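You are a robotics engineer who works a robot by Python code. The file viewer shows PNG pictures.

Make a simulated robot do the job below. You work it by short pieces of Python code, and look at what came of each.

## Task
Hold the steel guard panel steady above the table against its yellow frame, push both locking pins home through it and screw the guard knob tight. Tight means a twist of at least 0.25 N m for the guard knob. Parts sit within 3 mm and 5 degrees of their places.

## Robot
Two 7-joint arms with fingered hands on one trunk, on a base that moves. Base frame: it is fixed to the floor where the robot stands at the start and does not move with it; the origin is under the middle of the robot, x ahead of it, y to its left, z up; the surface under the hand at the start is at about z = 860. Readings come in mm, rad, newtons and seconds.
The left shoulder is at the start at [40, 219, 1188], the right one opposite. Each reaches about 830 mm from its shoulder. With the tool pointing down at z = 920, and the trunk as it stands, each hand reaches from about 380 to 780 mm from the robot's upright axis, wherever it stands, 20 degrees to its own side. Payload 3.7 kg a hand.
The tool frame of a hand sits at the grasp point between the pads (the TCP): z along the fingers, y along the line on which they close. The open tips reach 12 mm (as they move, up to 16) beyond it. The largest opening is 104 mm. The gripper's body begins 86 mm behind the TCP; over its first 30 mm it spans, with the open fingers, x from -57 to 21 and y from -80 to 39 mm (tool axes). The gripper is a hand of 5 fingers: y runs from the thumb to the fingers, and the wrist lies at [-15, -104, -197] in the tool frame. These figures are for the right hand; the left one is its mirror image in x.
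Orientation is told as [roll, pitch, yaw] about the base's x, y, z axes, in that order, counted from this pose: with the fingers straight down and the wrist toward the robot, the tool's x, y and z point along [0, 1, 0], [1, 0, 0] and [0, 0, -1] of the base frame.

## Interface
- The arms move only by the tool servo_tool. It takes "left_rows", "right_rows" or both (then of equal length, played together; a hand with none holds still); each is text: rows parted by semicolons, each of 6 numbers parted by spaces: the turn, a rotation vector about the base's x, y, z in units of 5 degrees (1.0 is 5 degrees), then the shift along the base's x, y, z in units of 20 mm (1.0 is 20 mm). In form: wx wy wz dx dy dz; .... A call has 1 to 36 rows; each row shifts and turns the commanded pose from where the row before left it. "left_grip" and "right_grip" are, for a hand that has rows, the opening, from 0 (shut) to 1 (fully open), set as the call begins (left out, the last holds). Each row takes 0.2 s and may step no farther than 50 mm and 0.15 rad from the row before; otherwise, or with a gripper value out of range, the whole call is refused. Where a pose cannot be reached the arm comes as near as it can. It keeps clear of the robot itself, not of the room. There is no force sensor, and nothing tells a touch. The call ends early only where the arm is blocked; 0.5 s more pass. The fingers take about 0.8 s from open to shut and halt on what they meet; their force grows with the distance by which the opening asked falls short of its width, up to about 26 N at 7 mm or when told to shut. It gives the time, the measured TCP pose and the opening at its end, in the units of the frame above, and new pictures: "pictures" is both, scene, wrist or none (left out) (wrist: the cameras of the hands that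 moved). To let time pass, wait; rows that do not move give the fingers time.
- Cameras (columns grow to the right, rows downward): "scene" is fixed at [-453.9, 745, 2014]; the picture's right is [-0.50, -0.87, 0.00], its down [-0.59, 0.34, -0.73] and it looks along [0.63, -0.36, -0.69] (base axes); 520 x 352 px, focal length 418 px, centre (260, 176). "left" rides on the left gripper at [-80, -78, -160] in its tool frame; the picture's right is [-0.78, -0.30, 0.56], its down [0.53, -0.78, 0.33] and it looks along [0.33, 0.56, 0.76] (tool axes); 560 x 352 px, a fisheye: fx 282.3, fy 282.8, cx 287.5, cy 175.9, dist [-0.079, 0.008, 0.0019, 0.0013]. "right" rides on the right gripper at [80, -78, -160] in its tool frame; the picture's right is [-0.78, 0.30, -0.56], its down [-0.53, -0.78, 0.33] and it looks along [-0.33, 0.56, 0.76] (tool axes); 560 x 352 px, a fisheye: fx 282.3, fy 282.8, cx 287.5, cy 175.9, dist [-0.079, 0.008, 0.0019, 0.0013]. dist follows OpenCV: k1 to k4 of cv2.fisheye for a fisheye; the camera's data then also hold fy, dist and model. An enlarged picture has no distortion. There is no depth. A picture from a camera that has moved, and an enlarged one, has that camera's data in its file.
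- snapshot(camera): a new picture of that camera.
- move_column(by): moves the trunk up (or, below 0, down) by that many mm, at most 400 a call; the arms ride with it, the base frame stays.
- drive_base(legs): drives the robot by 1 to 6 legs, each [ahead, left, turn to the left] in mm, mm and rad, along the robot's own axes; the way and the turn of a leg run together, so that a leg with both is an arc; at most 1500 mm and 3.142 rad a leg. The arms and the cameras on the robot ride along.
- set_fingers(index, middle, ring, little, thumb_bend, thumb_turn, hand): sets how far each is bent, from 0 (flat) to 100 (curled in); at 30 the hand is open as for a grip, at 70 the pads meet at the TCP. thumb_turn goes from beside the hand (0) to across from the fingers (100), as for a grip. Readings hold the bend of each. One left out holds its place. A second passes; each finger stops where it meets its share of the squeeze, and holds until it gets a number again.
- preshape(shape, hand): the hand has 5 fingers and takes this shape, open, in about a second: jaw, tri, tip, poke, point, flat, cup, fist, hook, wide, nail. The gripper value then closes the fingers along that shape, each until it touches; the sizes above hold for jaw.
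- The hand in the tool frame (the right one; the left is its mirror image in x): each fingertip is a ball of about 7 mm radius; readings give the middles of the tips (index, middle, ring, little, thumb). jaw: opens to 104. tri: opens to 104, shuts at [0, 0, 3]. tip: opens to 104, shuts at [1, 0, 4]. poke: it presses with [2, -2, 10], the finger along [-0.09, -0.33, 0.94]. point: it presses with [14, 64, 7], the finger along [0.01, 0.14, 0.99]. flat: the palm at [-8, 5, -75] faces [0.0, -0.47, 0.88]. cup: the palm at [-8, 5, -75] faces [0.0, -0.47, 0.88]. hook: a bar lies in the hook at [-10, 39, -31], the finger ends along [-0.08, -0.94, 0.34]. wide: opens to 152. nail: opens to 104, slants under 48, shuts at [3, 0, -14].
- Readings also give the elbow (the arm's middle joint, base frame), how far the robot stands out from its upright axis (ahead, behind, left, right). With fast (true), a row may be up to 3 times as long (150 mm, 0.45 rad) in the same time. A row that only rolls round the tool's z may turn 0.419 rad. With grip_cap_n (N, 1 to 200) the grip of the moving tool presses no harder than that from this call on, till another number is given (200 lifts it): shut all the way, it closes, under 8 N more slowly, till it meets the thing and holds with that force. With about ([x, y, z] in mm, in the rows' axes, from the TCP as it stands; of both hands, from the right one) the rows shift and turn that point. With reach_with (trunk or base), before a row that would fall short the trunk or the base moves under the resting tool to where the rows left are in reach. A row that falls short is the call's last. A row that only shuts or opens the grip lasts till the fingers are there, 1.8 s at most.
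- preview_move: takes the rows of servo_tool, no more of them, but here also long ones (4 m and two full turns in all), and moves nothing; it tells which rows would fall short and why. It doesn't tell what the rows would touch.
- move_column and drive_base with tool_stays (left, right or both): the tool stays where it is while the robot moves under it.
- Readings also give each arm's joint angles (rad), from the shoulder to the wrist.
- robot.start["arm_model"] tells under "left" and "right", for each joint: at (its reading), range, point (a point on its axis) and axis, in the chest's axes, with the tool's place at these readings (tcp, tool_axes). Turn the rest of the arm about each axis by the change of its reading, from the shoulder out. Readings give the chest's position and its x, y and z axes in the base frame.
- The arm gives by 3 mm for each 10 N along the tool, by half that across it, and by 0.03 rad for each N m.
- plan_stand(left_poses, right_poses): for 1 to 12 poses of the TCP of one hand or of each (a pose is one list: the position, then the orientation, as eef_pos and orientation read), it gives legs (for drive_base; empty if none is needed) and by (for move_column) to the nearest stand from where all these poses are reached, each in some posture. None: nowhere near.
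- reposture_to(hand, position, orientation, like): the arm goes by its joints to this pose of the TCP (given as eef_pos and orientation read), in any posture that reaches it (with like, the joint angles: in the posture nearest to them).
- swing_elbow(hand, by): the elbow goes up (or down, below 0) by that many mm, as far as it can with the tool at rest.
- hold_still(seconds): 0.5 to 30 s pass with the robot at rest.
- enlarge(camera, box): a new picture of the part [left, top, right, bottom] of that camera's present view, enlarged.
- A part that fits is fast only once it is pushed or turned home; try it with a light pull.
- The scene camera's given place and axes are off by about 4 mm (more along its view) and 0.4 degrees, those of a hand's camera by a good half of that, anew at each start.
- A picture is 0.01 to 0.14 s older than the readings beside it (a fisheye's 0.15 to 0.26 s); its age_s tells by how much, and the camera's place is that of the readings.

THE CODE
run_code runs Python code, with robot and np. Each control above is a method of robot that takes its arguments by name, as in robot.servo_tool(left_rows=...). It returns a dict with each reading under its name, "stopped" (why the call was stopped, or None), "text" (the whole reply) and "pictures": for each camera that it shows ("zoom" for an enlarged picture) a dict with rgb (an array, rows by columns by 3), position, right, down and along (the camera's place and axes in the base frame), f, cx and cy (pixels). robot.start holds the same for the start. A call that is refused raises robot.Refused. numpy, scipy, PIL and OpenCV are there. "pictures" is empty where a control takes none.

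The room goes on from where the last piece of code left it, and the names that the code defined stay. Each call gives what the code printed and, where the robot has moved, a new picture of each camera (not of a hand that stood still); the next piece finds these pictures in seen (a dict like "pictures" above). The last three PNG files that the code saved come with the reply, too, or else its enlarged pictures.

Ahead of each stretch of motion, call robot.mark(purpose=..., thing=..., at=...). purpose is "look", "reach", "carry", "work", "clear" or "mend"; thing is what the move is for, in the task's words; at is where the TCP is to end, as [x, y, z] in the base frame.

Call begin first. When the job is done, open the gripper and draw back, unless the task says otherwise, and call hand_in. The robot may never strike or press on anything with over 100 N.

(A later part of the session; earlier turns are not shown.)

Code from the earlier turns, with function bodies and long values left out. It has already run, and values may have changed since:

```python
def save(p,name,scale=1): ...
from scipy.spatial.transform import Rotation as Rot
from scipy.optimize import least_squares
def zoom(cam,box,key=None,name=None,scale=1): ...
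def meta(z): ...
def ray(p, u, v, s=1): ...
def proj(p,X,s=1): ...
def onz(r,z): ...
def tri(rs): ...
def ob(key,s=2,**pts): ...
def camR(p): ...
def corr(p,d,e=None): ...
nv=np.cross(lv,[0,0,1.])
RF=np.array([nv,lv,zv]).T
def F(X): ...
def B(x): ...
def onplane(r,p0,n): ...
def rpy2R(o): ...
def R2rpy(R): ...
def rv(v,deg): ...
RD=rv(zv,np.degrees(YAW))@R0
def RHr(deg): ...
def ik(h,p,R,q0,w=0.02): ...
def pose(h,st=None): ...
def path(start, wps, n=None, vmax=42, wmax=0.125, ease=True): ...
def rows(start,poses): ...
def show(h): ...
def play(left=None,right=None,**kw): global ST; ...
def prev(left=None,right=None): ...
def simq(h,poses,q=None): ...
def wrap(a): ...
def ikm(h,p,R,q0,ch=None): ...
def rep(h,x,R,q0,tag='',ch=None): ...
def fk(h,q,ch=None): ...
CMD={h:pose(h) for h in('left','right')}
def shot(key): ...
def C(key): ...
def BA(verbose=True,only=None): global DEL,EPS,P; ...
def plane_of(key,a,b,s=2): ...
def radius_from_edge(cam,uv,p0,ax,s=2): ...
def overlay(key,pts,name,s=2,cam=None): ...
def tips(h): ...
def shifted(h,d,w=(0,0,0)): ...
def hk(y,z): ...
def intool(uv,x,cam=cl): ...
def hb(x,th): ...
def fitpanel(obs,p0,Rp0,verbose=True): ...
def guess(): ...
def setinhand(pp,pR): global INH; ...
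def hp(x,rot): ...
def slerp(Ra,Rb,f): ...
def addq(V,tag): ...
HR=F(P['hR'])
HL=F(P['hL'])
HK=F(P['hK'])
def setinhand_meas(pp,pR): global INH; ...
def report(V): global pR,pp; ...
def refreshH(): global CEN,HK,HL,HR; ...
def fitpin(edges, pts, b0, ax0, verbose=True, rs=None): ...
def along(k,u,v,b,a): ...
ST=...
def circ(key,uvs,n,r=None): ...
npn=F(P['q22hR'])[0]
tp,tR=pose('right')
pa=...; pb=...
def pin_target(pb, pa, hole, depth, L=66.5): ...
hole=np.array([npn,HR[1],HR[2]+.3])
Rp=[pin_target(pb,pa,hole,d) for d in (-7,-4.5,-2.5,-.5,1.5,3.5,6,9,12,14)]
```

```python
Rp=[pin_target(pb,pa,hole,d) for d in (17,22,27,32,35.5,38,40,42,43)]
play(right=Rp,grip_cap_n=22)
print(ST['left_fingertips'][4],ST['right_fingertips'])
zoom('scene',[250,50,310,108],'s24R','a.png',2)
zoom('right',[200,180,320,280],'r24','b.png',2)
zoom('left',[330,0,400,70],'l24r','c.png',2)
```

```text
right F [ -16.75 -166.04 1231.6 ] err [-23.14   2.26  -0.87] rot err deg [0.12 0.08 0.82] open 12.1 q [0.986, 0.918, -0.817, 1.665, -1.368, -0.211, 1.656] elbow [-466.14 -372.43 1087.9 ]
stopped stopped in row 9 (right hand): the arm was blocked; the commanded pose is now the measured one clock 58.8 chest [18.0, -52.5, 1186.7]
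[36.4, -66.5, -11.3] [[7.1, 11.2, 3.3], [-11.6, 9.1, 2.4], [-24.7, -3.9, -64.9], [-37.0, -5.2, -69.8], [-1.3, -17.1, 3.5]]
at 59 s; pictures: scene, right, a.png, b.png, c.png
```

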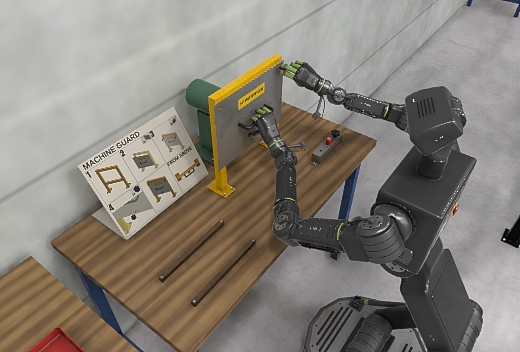

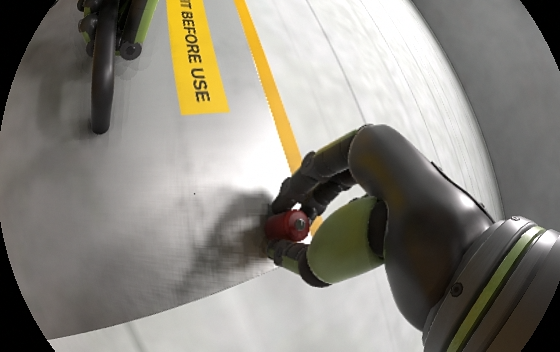

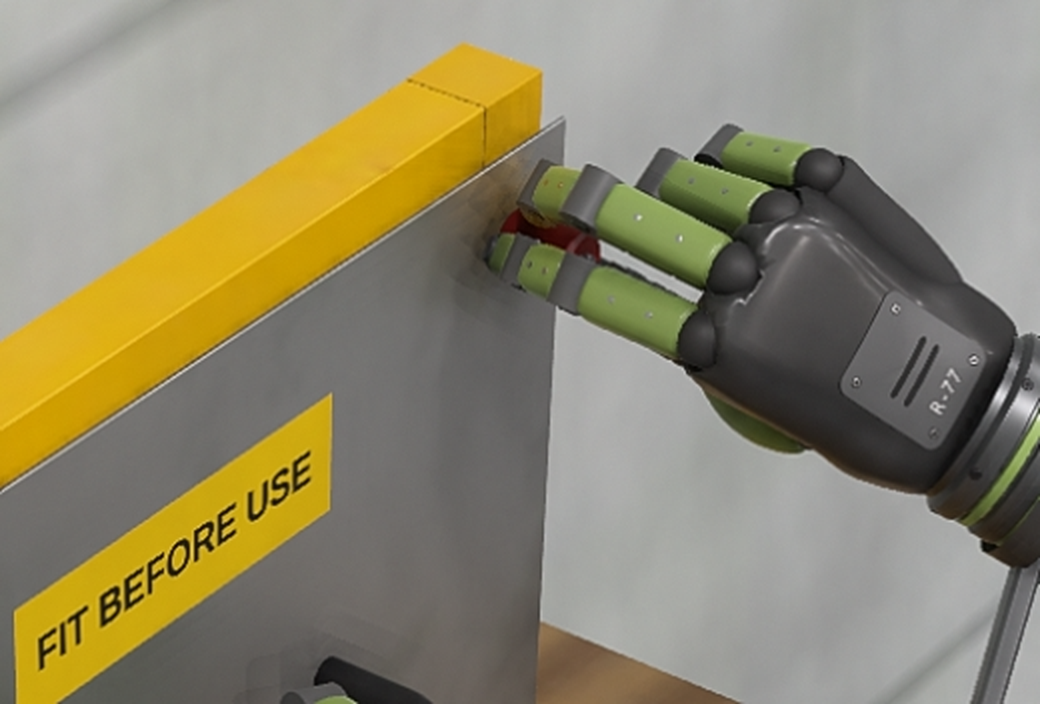

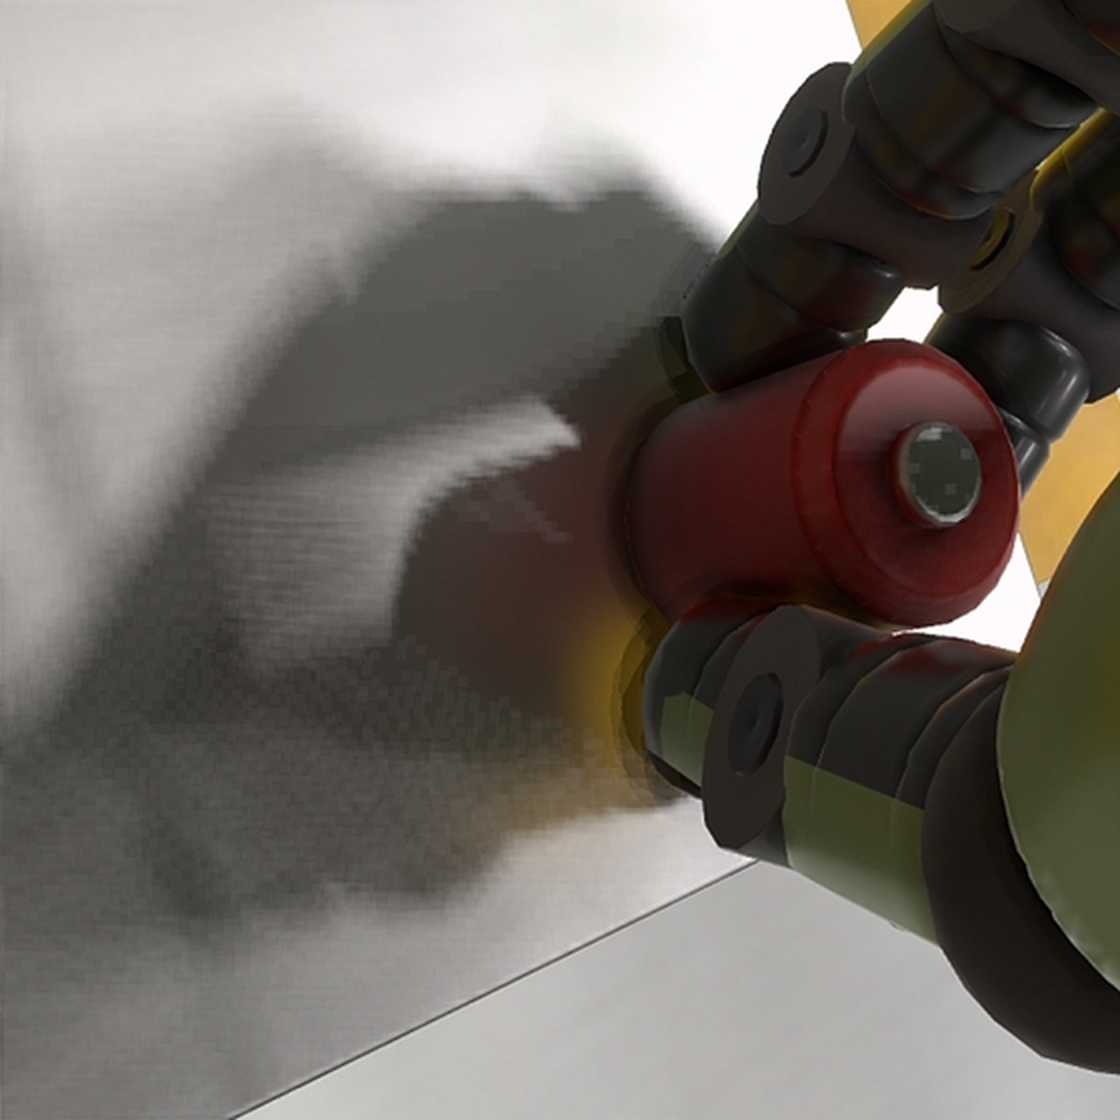

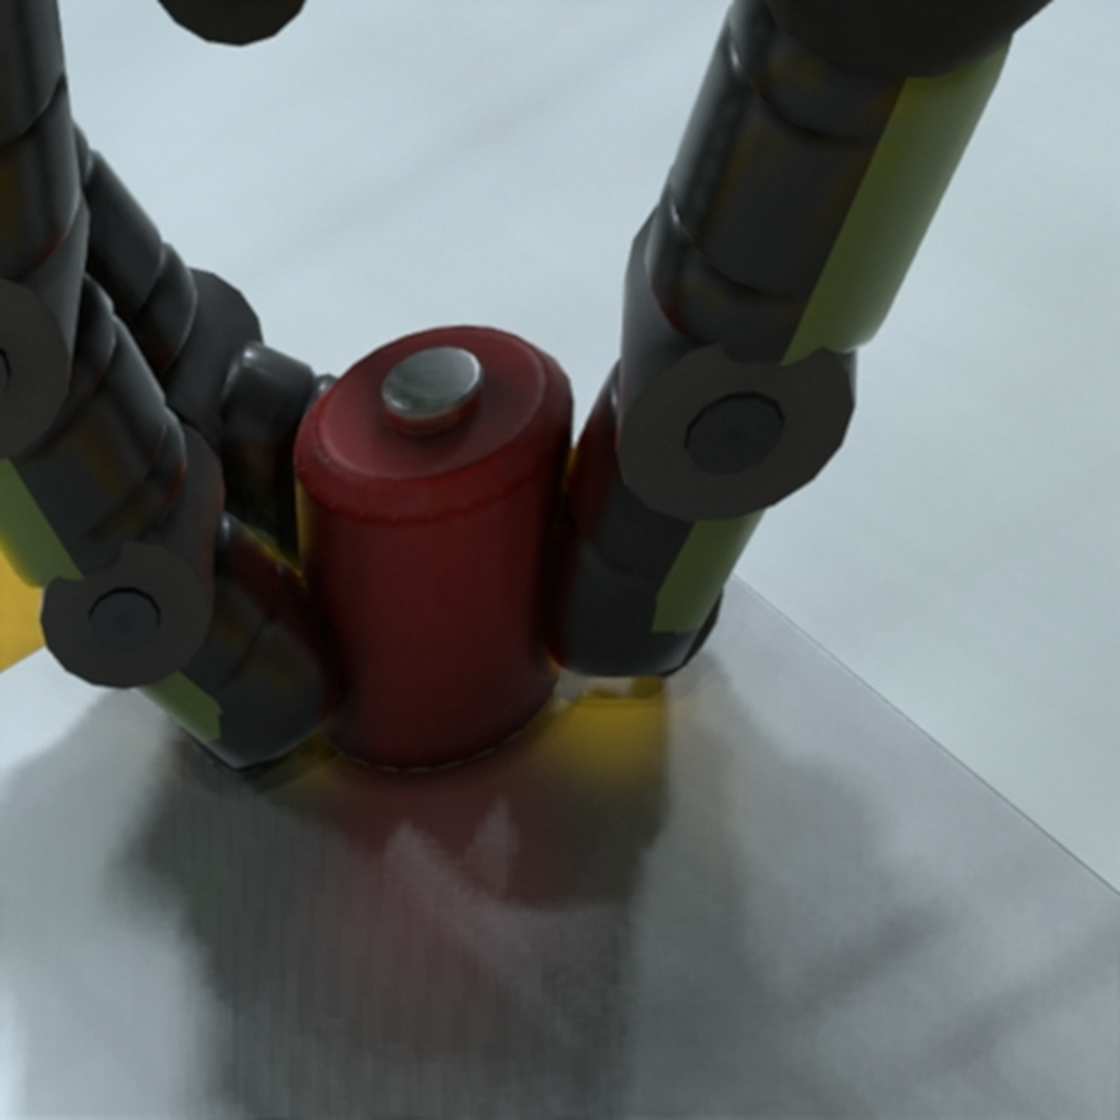

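```python
CMD['right']=pose('right')
def pinplan(pb,pa,L=66.5):
    p,R=CMD['right']; Rr=Rot.from_rotvec(np.cross(pa,nv)).as_matrix(); rel=Rr@(p-(pb+L*pa)); R2=Rr@R
    return lambda hole,depth: (B(np.array(hole)+[depth,0,0])+rel,R2)
del pin_target
show('left'); print(ST['robot x, y, heading'],ST['chest position'])
X,e=tri([ray(C('r24'),941.5,472.5,2),ray(C('l24r'),433.5,382.5,2)]); print('button',F(X),e,'panel face',npn)
zoom('scene',[208,72,268,130],'s24L','a.png',2)
zoom('scene',[205,125,270,183],'s24K','b.png',2)
```

```text
left F [  -0.56  -25.14 1105.5 ] err [-2.95 -1.48  2.48] rot err deg [-1.05  0.96  0.44] open 69.5 q [0.963, -0.002, -1.105, 1.152, -1.389, -0.724, 1.943] elbow [-377.32  288.93 1013.6 ]
[21.4, -50.3, 0.402] [18.0, -52.5, 1186.7]
button [ -35.93 -163.56 1226.5 ] [0.7, 0.7] panel face -5.561208693027907
at 59 s; pictures: a.png, b.png
```

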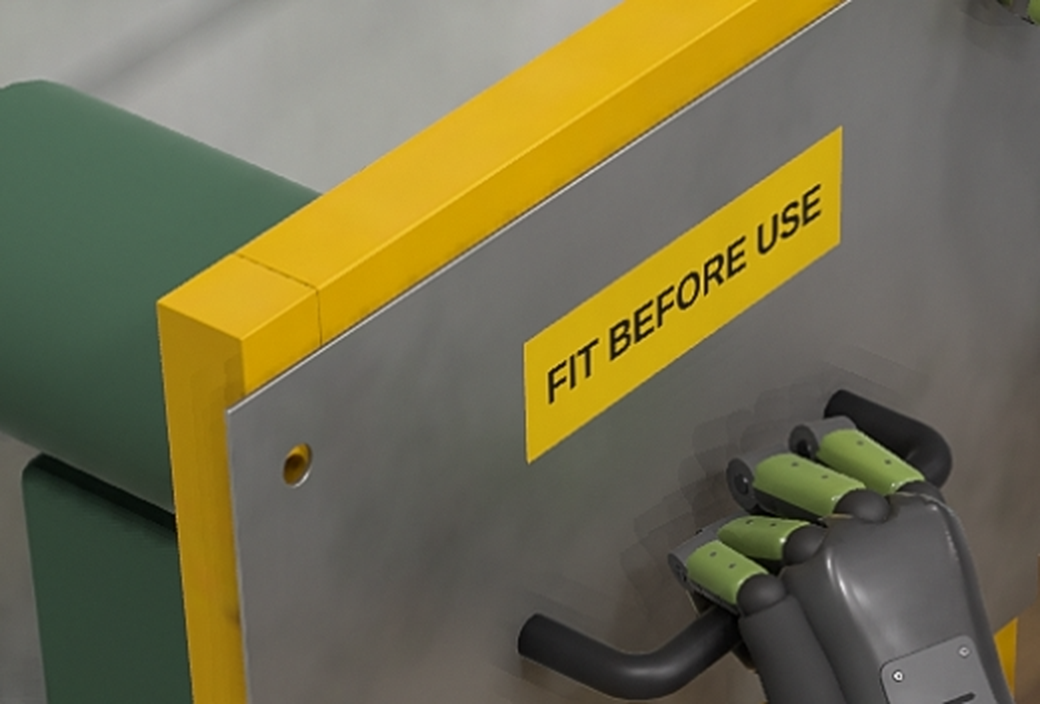

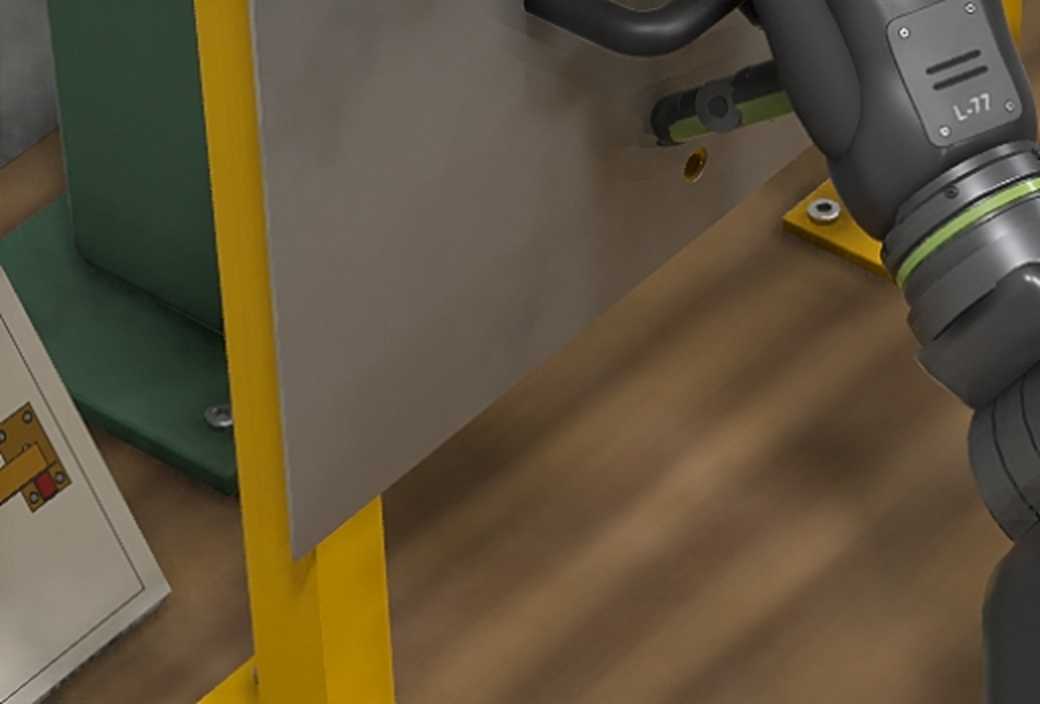

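```python
robot.mark(purpose='work',thing='first locking pin',at=shifted('right',[-5,0,0])[0].round().tolist())
play(right=[shifted('right',[-d,0,0]) for d in (0.5,2,3.5,5)],grip_cap_n=5)
print(ST['left_fingertips'][4],ST['right_fingertips']); show('left')
zoom('right',[200,180,320,280],'r25','b.png',2)
zoom('left',[330,0,400,70],'l25r','c.png',2)
```

```text
right F [ -17.27 -166.25 1231.7 ] err [ 4.47 -0.21  0.1 ] rot err deg [ 0.23 -0.13 -0.24] open 13.8 q [0.986, 0.923, -0.82, 1.674, -1.346, -0.22, 1.637] elbow [-463.75 -374.98 1085.7 ]
stopped None clock 59.9 chest [19.4, -51.5, 1187.8]
[36.4, -66.5, -11.3] [[9.2, 12.3, 3.9], [-8.5, 11.1, 2.9], [-24.7, -3.9, -64.9], [-37.0, -5.2, -69.8], [-1.3, -17.1, 3.5]]
left F [  -0.37  -25.22 1105.3 ] err [-2.77 -1.56  2.28] rot err deg [-1.14  0.89  0.55] open 69.6 q [0.962, -0.002, -1.103, 1.157, -1.386, -0.724, 1.932] elbow [-377.32  288.93 1013.6 ]
at 60 s; pictures: scene, b.png, c.png
```

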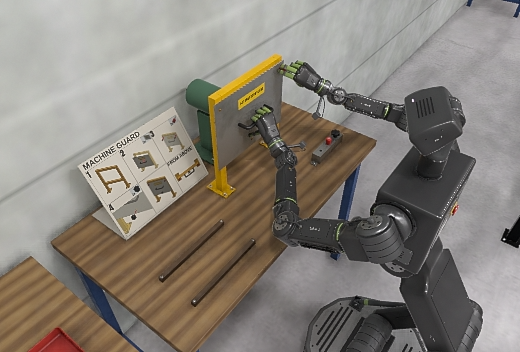

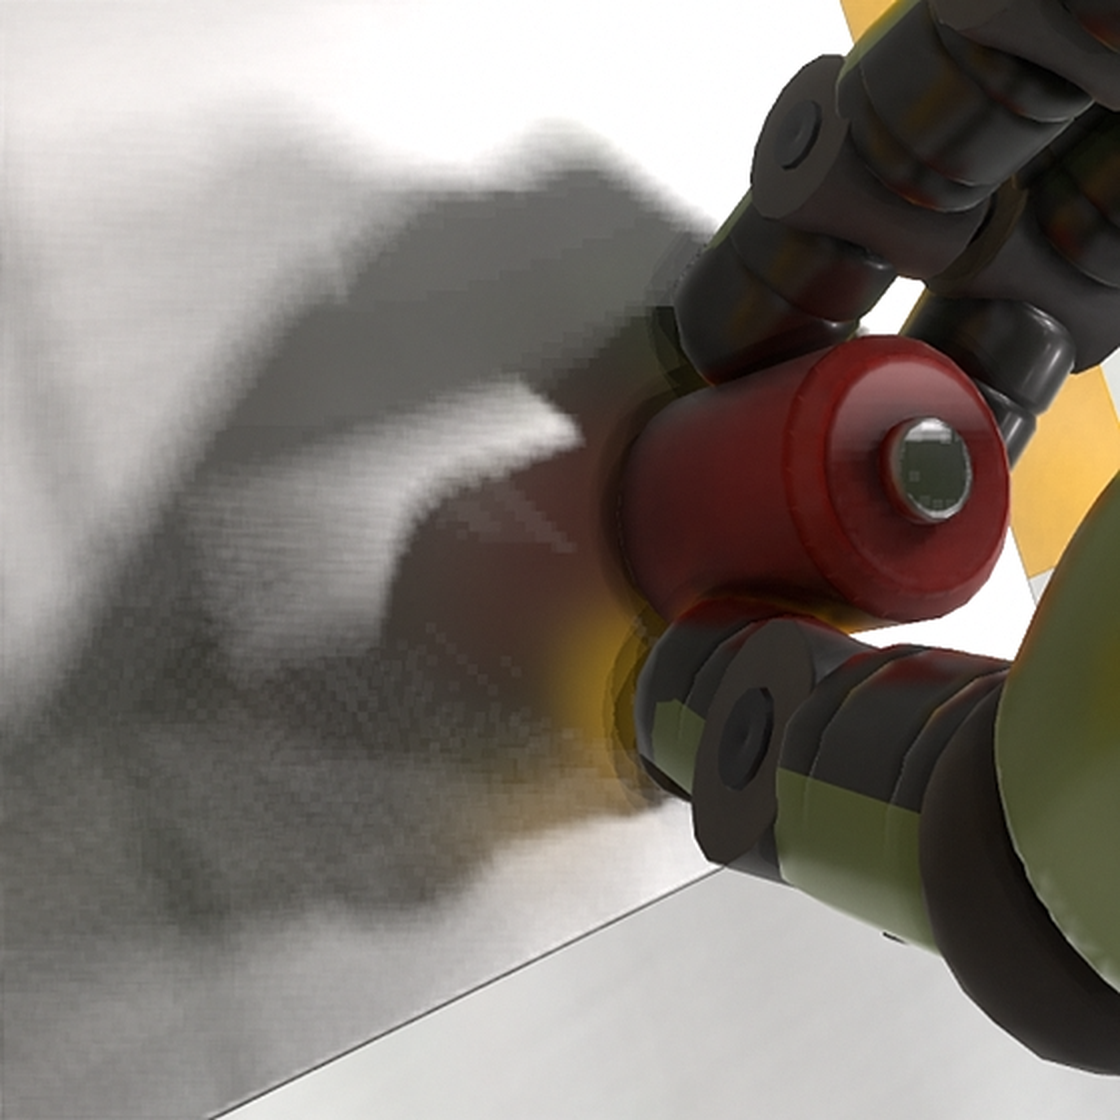

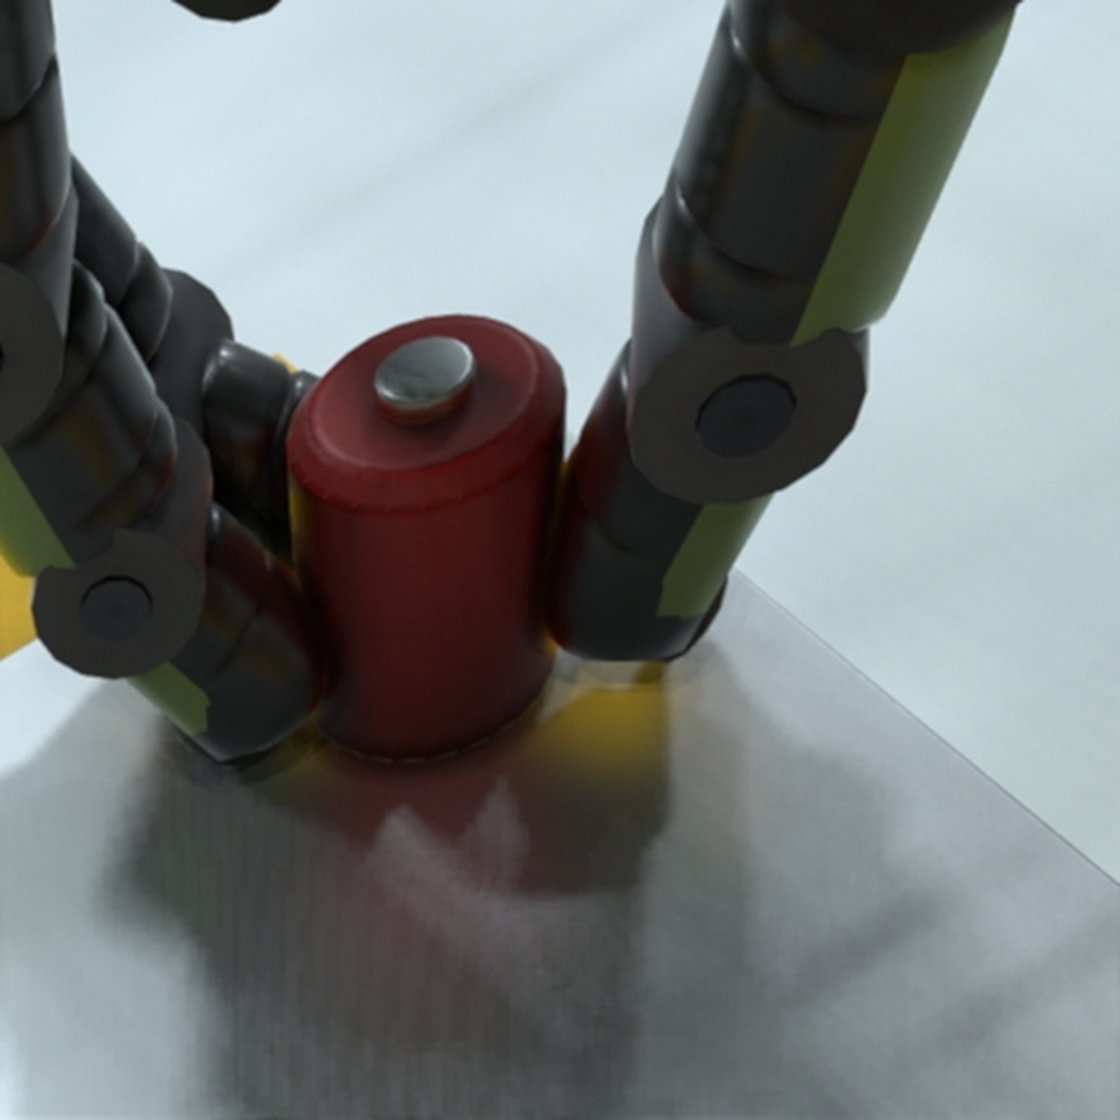

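```python
def sceneoff(key,uv,H): return F(onplane(ray(C(key),uv[0]+.5,uv[1]+.5,2),B([H[0]-2.1,0,0]),nv))-H
print('hL',sceneoff('s24L',(298,465),HL),'before',sceneoff('s21L',(295.5,476),HL),'hK',sceneoff('s24K',(695,164),HK))
CMD['right']=(pose('right')[0]-RF@[3,0,0],CMD['right'][1])
Ra=CMD['right'][1]
g2=B([-192.3,-278,918.5])
Rp=[CMD['right']]*2+path(CMD['right'],[(B([-68,-168,1231]),Ra),(B([-150,-215,1170]),slerp(Ra,RD,.35)),(B([-188,-270,1030]),slerp(Ra,RD,.85)),(B([-192,-278,965]),RD),(g2,RD)])
piv=B(HR); Rr=rv(nv,-.55); Lt=(piv+Rr@(CMD['left'][0]-piv),Rr@CMD['left'][1])
Lp=[CMD['left']]*4+path(CMD['left'],[Lt],n=4)
prev(left=Lp,right=Rp)
robot.mark(purpose='reach',thing='second locking pin',at=g2.round().tolist())
play(left=Lp,right=Rp,right_grip=0.42)
print(ST['left_fingertips'][4],ST['right_fingertips'])
zoom('scene',[208,72,268,130],'s26L','a.png',2)
zoom('right',[190,140,330,280],'r26','b.png',2)
zoom('scene',[250,50,310,108],'s26R','c.png',2)
```

```text
hL [-2.1  -0.85  2.72] before [-2.1   0.44 -0.1 ] hK [-2.1   1.08  1.87]
every row is in reach
left fingertips at the last pose, as now bent (base frame): [[648.0, 106.0, 1105.0], [637.0, 121.0, 1106.0], [622.0, 135.0, 1101.0], [622.0, 149.0, 1106.0], [664.0, 156.0, 1039.0]]
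right fingertips at the last pose, as now bent (base frame): [[624.0, -178.0, 912.0], [630.0, -195.0, 913.0], [622.0, -216.0, 981.0], [627.0, -227.0, 986.0], [601.0, -198.0, 913.0]]
left F [  -1.15  -26.52 1101.4 ] err [-3.54 -1.63 -0.26] rot err deg [-0.99  1.23  0.65] open 69.7 q [0.955, -0.009, -1.107, 1.152, -1.395, -0.737, 1.943] elbow [-376.41  283.2  1013.6 ]
right F [-187.65 -279.35  916.4 ] err [ 4.65 -1.35 -2.1 ] rot err deg [0.11 0.34 0.23] open 45.4 q [1.119, 1.306, -1.285, 1.883, 1.009, -0.939, 0.714] elbow [-549.37 -429.11 1152.1 ]
stopped None clock 66.2 chest [20.1, -50.3, 1188.7]
[36.4, -66.5, -11.3] [[9.3, 28.6, 3.8], [-9.2, 28.9, 4.0], [-24.9, -6.9, -56.1], [-36.5, -8.6, -61.3], [0.4, -30.1, 2.4]]
at 66 s; pictures: scene, right, left, a.png, b.png, c.png
```

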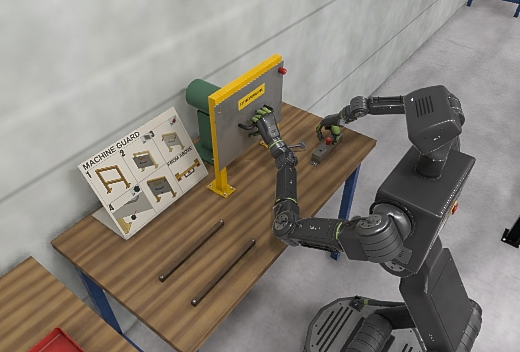

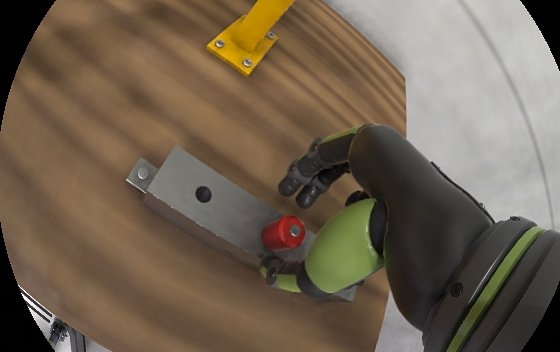

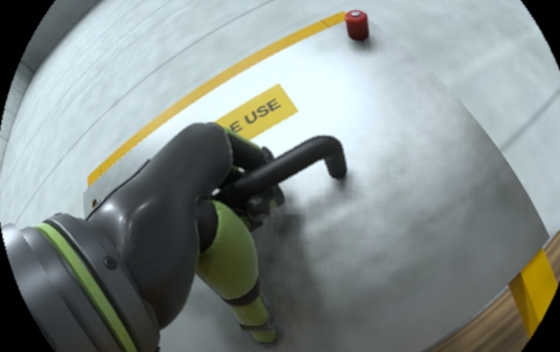

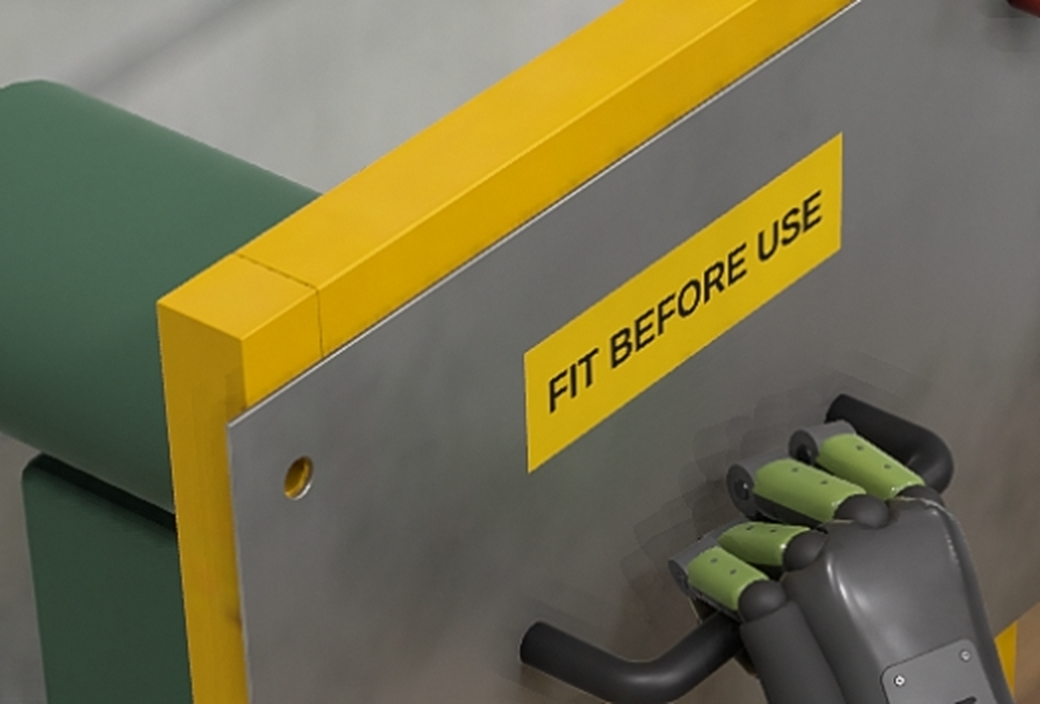

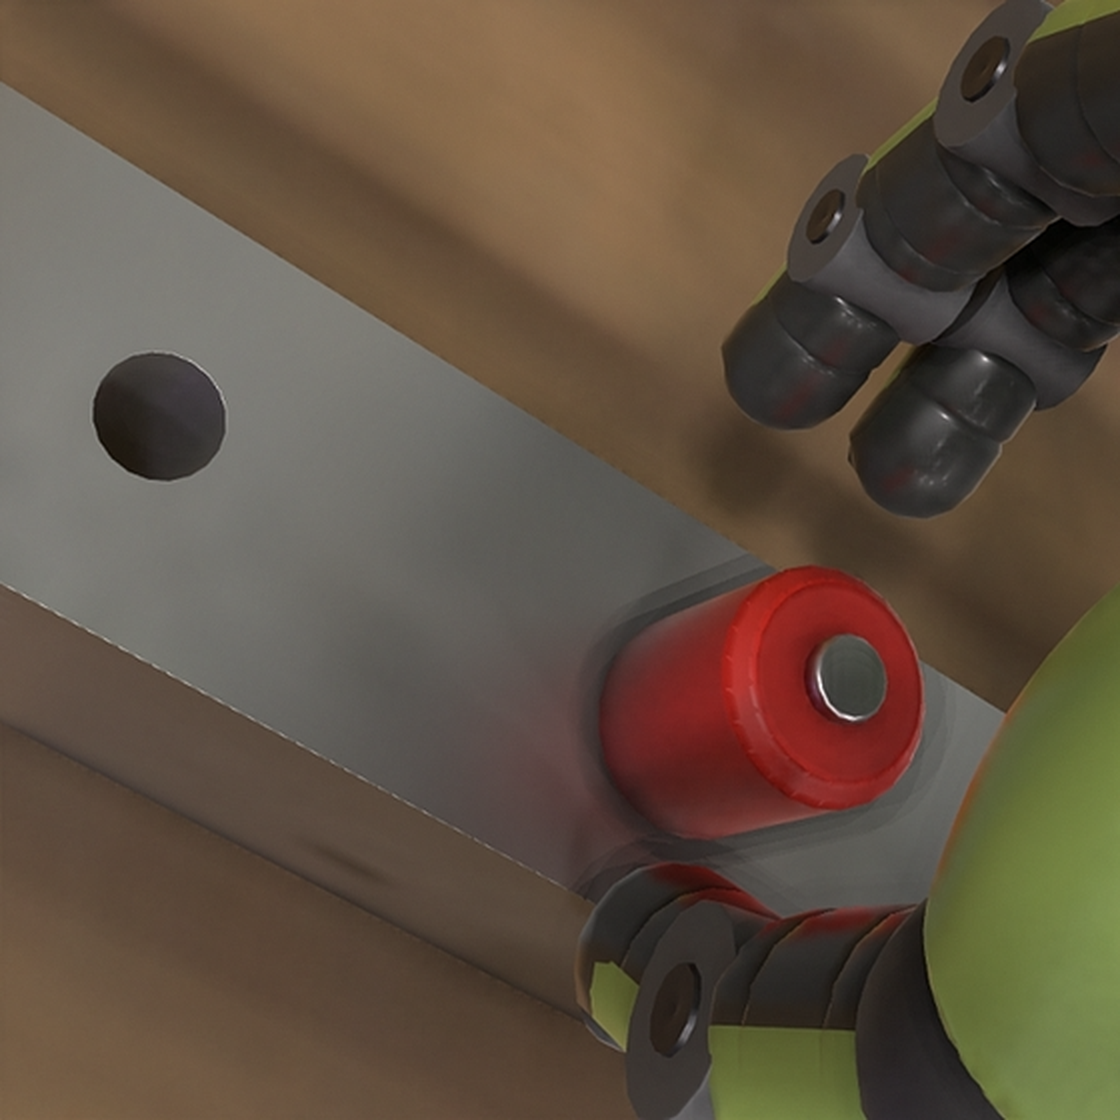

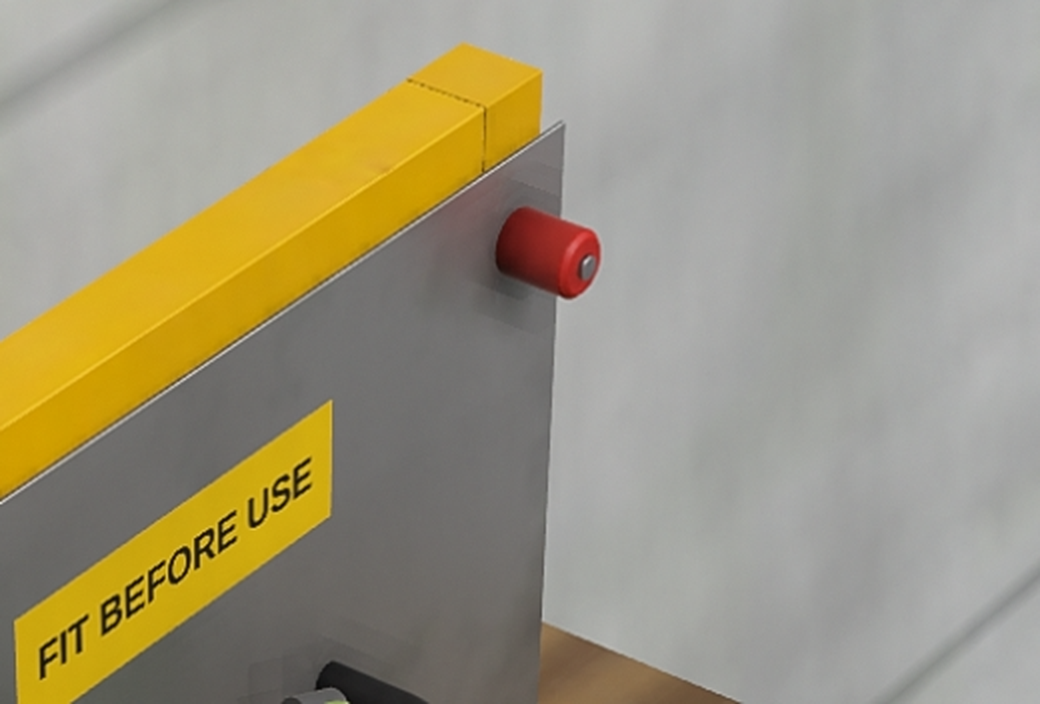

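```python
print('hL',sceneoff('s26L',(299,477),HL))
CMD['right']=pose('right')
x2=F(onz(ray(C('r26'),852.5,677.5,2),P['pin2'][2])); print(x2,F(P['pin2']),F(P['pin1']))
g2=B([x2[0]-.3,x2[1]-1.0,x2[2]-9.5]); print(F(g2))
play(right=[((g2+CMD['right'][0])/2,RD),(g2,RD)])
play(right=[(g2,RD)]*4,right_grip=0,grip_cap_n=10)
print(ST['right_fingertips'])
zoom('right',[190,140,330,280],'r27','b.png',2)
```

```text
hL [-2.1  -0.88 -1.14]
[-191.64 -277.17  927.51] [-191.88 -275.57  927.51] [-192.14 -215.73  927.6 ]
[-191.94 -278.17  918.01]
right F [-192.7  -277.17  917.3 ] err [-0.76  1.   -0.71] rot err deg [-0.23  0.11 -0.17] open 45.4 q [1.115, 1.316, -1.285, 1.909, 0.986, -0.949, 0.745] elbow [-552.49 -434.84 1154.1 ]
stopped None clock 67.0 chest [20.1, -50.3, 1188.7]
right F [-192.57 -277.12  917.1 ] err [-0.63  1.05 -0.91] rot err deg [-0.23  0.11 -0.17] open 14.9 q [1.115, 1.316, -1.285, 1.908, 0.986, -0.948, 0.744] elbow [-551.65 -433.9  1155.7 ]
stopped None clock 69.5 chest [20.1, -50.3, 1188.7]
[[9.3, 11.5, 3.6], [-8.5, 12.1, 3.5], [-25.4, -6.1, -64.3], [-36.7, -6.0, -70.1], [-0.4, -18.2, 3.4]]
at 69 s; pictures: scene, right, b.png
```

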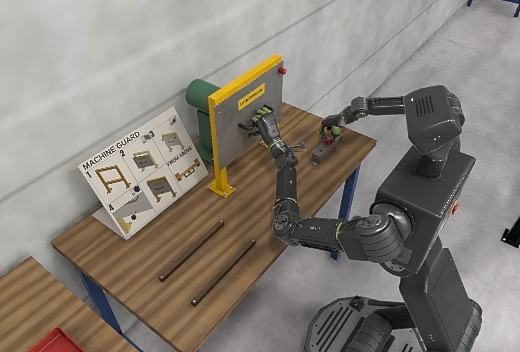

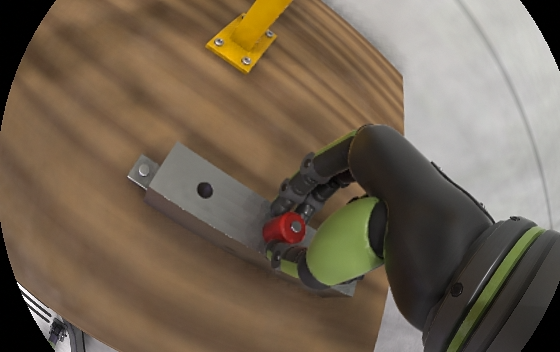

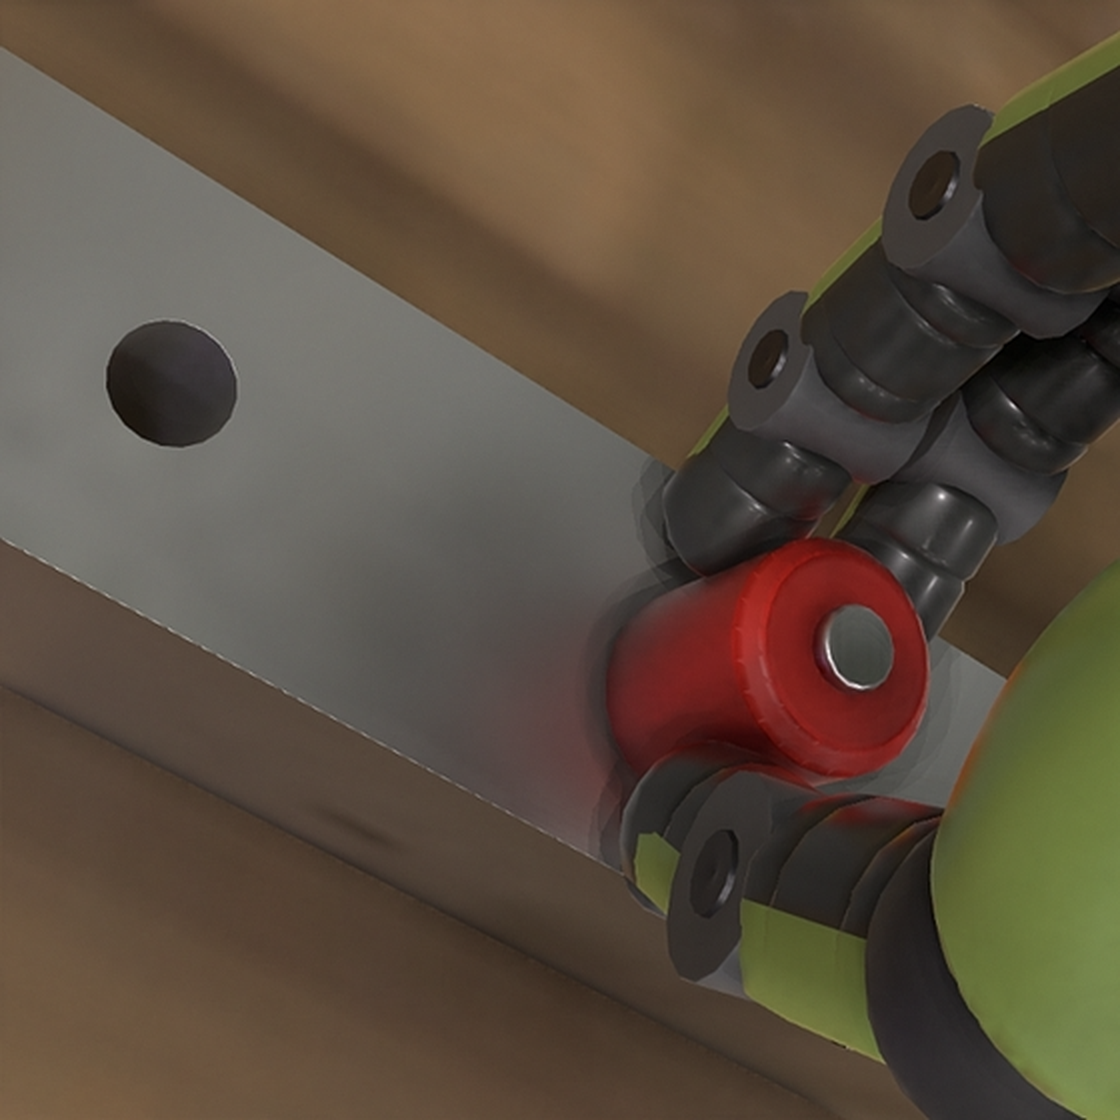

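```python
RL=RHr(-85)
lift=[shifted('right',[0,0,z]) for z in (4,12,25,42,62)]
Rp=lift+path(lift[-1],[(B([-185,-255,1110]),slerp(RD,RL,.4)),(B([-150,-130,1228]),slerp(RD,RL,.85)),(B([-120,40,1250]),RL),(B([-98,150,1236]),RL),(B([-75,172,1231]),RL)])
print(len(Rp)); prev(right=Rp)
q=None
for i in range(0,len(Rp),5): q=simq('right',Rp[i:i+5],q); p,R=Rp[min(i+4,len(Rp)-1)]; print('   cam',F(p+R@[80,-78,-160]))
tp,tR=pose('left'); print('left wrist',F(tp+tR@[15,-104,-197]),'cam',F(tp+tR@[-80,-78,-160]))
```

```text
31
every row is in reach
right fingertips at the last pose, as now bent (base frame): [[540.0, 281.0, 1222.0], [540.0, 280.0, 1240.0], [486.0, 236.0, 1255.0], [481.0, 232.0, 1266.0], [551.0, 253.0, 1229.0]]
right [-191.94 -278.17  980.01] q [ 1.23  1.33 -1.22  1.93  1.12 -1.09  0.67] err 0.0 elbow [-551.4  -437.45 1163.05] wrist [-296.31 -293.01 1177.26]
   cam [-269.94 -198.17 1140.01]
right [-189.07 -268.64 1060.95] q [ 1.3   1.42 -1.16  2.14  0.94 -1.02  0.48] err 0.0 elbow [-577.48 -444.94 1178.2 ] wrist [-345.65 -270.05 1220.65]
   cam [-330.5  -182.51 1164.21]
right [-180.2  -239.47 1142.09] q [ 1.35  1.47 -1.12  2.27  0.79 -0.82  0.21] err 0.0 elbow [-592.46 -447.84 1185.61] wrist [-378.65 -255.47 1244.01]
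   cam [-365.65 -184.29 1167.56]
right [-157.6  -160.77 1215.16] q [ 1.41  1.33 -1.11  2.27  0.64 -0.65 -0.09] err 0.0 elbow [-548.39 -437.54 1181.57] wrist [-369.37 -218.13 1258.63]
   cam [-347.13 -167.37 1169.12]
right [-128.3    -7.09 1247.92] q [ 1.46  0.88 -1.19  2.17  0.4  -0.72 -0.26] err 0.0 elbow [-426.73 -367.11 1172.77] wrist [-329.66 -103.85 1258.82]
   cam [-295.26  -66.85 1166.44]
right [ -87.29  162.63 1233.35] q [ 1.46  0.33 -1.27  1.81  0.14 -0.83 -0.26] err 0.0 elbow [-337.57 -219.96 1159.15] wrist [-284.58   57.41 1239.08]
   cam [-247.29   91.9  1146.86]
right [ -75.  172. 1231.] q [ 1.45  0.3  -1.28  1.74  0.13 -0.79 -0.27] err 0.0 elbow [-334.77 -209.14 1158.62] wrist [-272.28   66.77 1236.73]
   cam [-235.    101.27 1144.51]
left wrist [-197.69   50.92 1029.11] cam [-185.69  -52.61 1043.53]
at 69 s; pictures: scene
```

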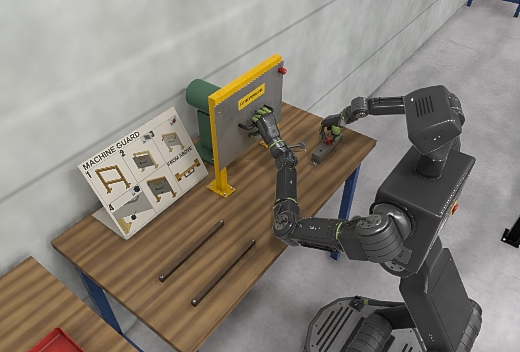

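```python
robot.mark(purpose='carry',thing='second locking pin',at=Rp[-1][0].round().tolist())
play(right=Rp)
print(ST['left_fingertips'][4],ST['right_fingertips']); show('left')
zoom('scene',[208,72,268,130],'s28L','a.png',2)
zoom('right',[200,180,320,280],'r28','b.png',2)
zoom('left',[45,150,135,240],'l28L','c.png',2)
```

```text
right F [ -75.64  173.06 1230.  ] err [-0.64  1.06 -1.  ] rot err deg [ 0.04 -0.07  0.3 ] open 14.1 q [1.464, 0.309, -1.297, 1.763, 0.122, -0.798, -0.237] elbow [-334.18 -210.53 1164.3 ]
stopped None clock 76.3 chest [20.8, -47.9, 1192.5]
[38.8, -66.5, -12.2] [[8.1, 10.7, 3.4], [-8.4, 12.4, 3.9], [-25.5, -5.3, -66.0], [-36.9, -5.3, -71.2], [-0.4, -18.2, 3.4]]
left F [  -1.05  -26.78 1101.1 ] err [-3.44 -1.89 -0.56] rot err deg [-1.07  1.21  0.82] open 69.7 q [0.953, -0.012, -1.11, 1.147, -1.4, -0.742, 1.946] elbow [-376.33  284.15 1016.4 ]
at 76 s; pictures: scene, right, a.png, b.png, c.png
```

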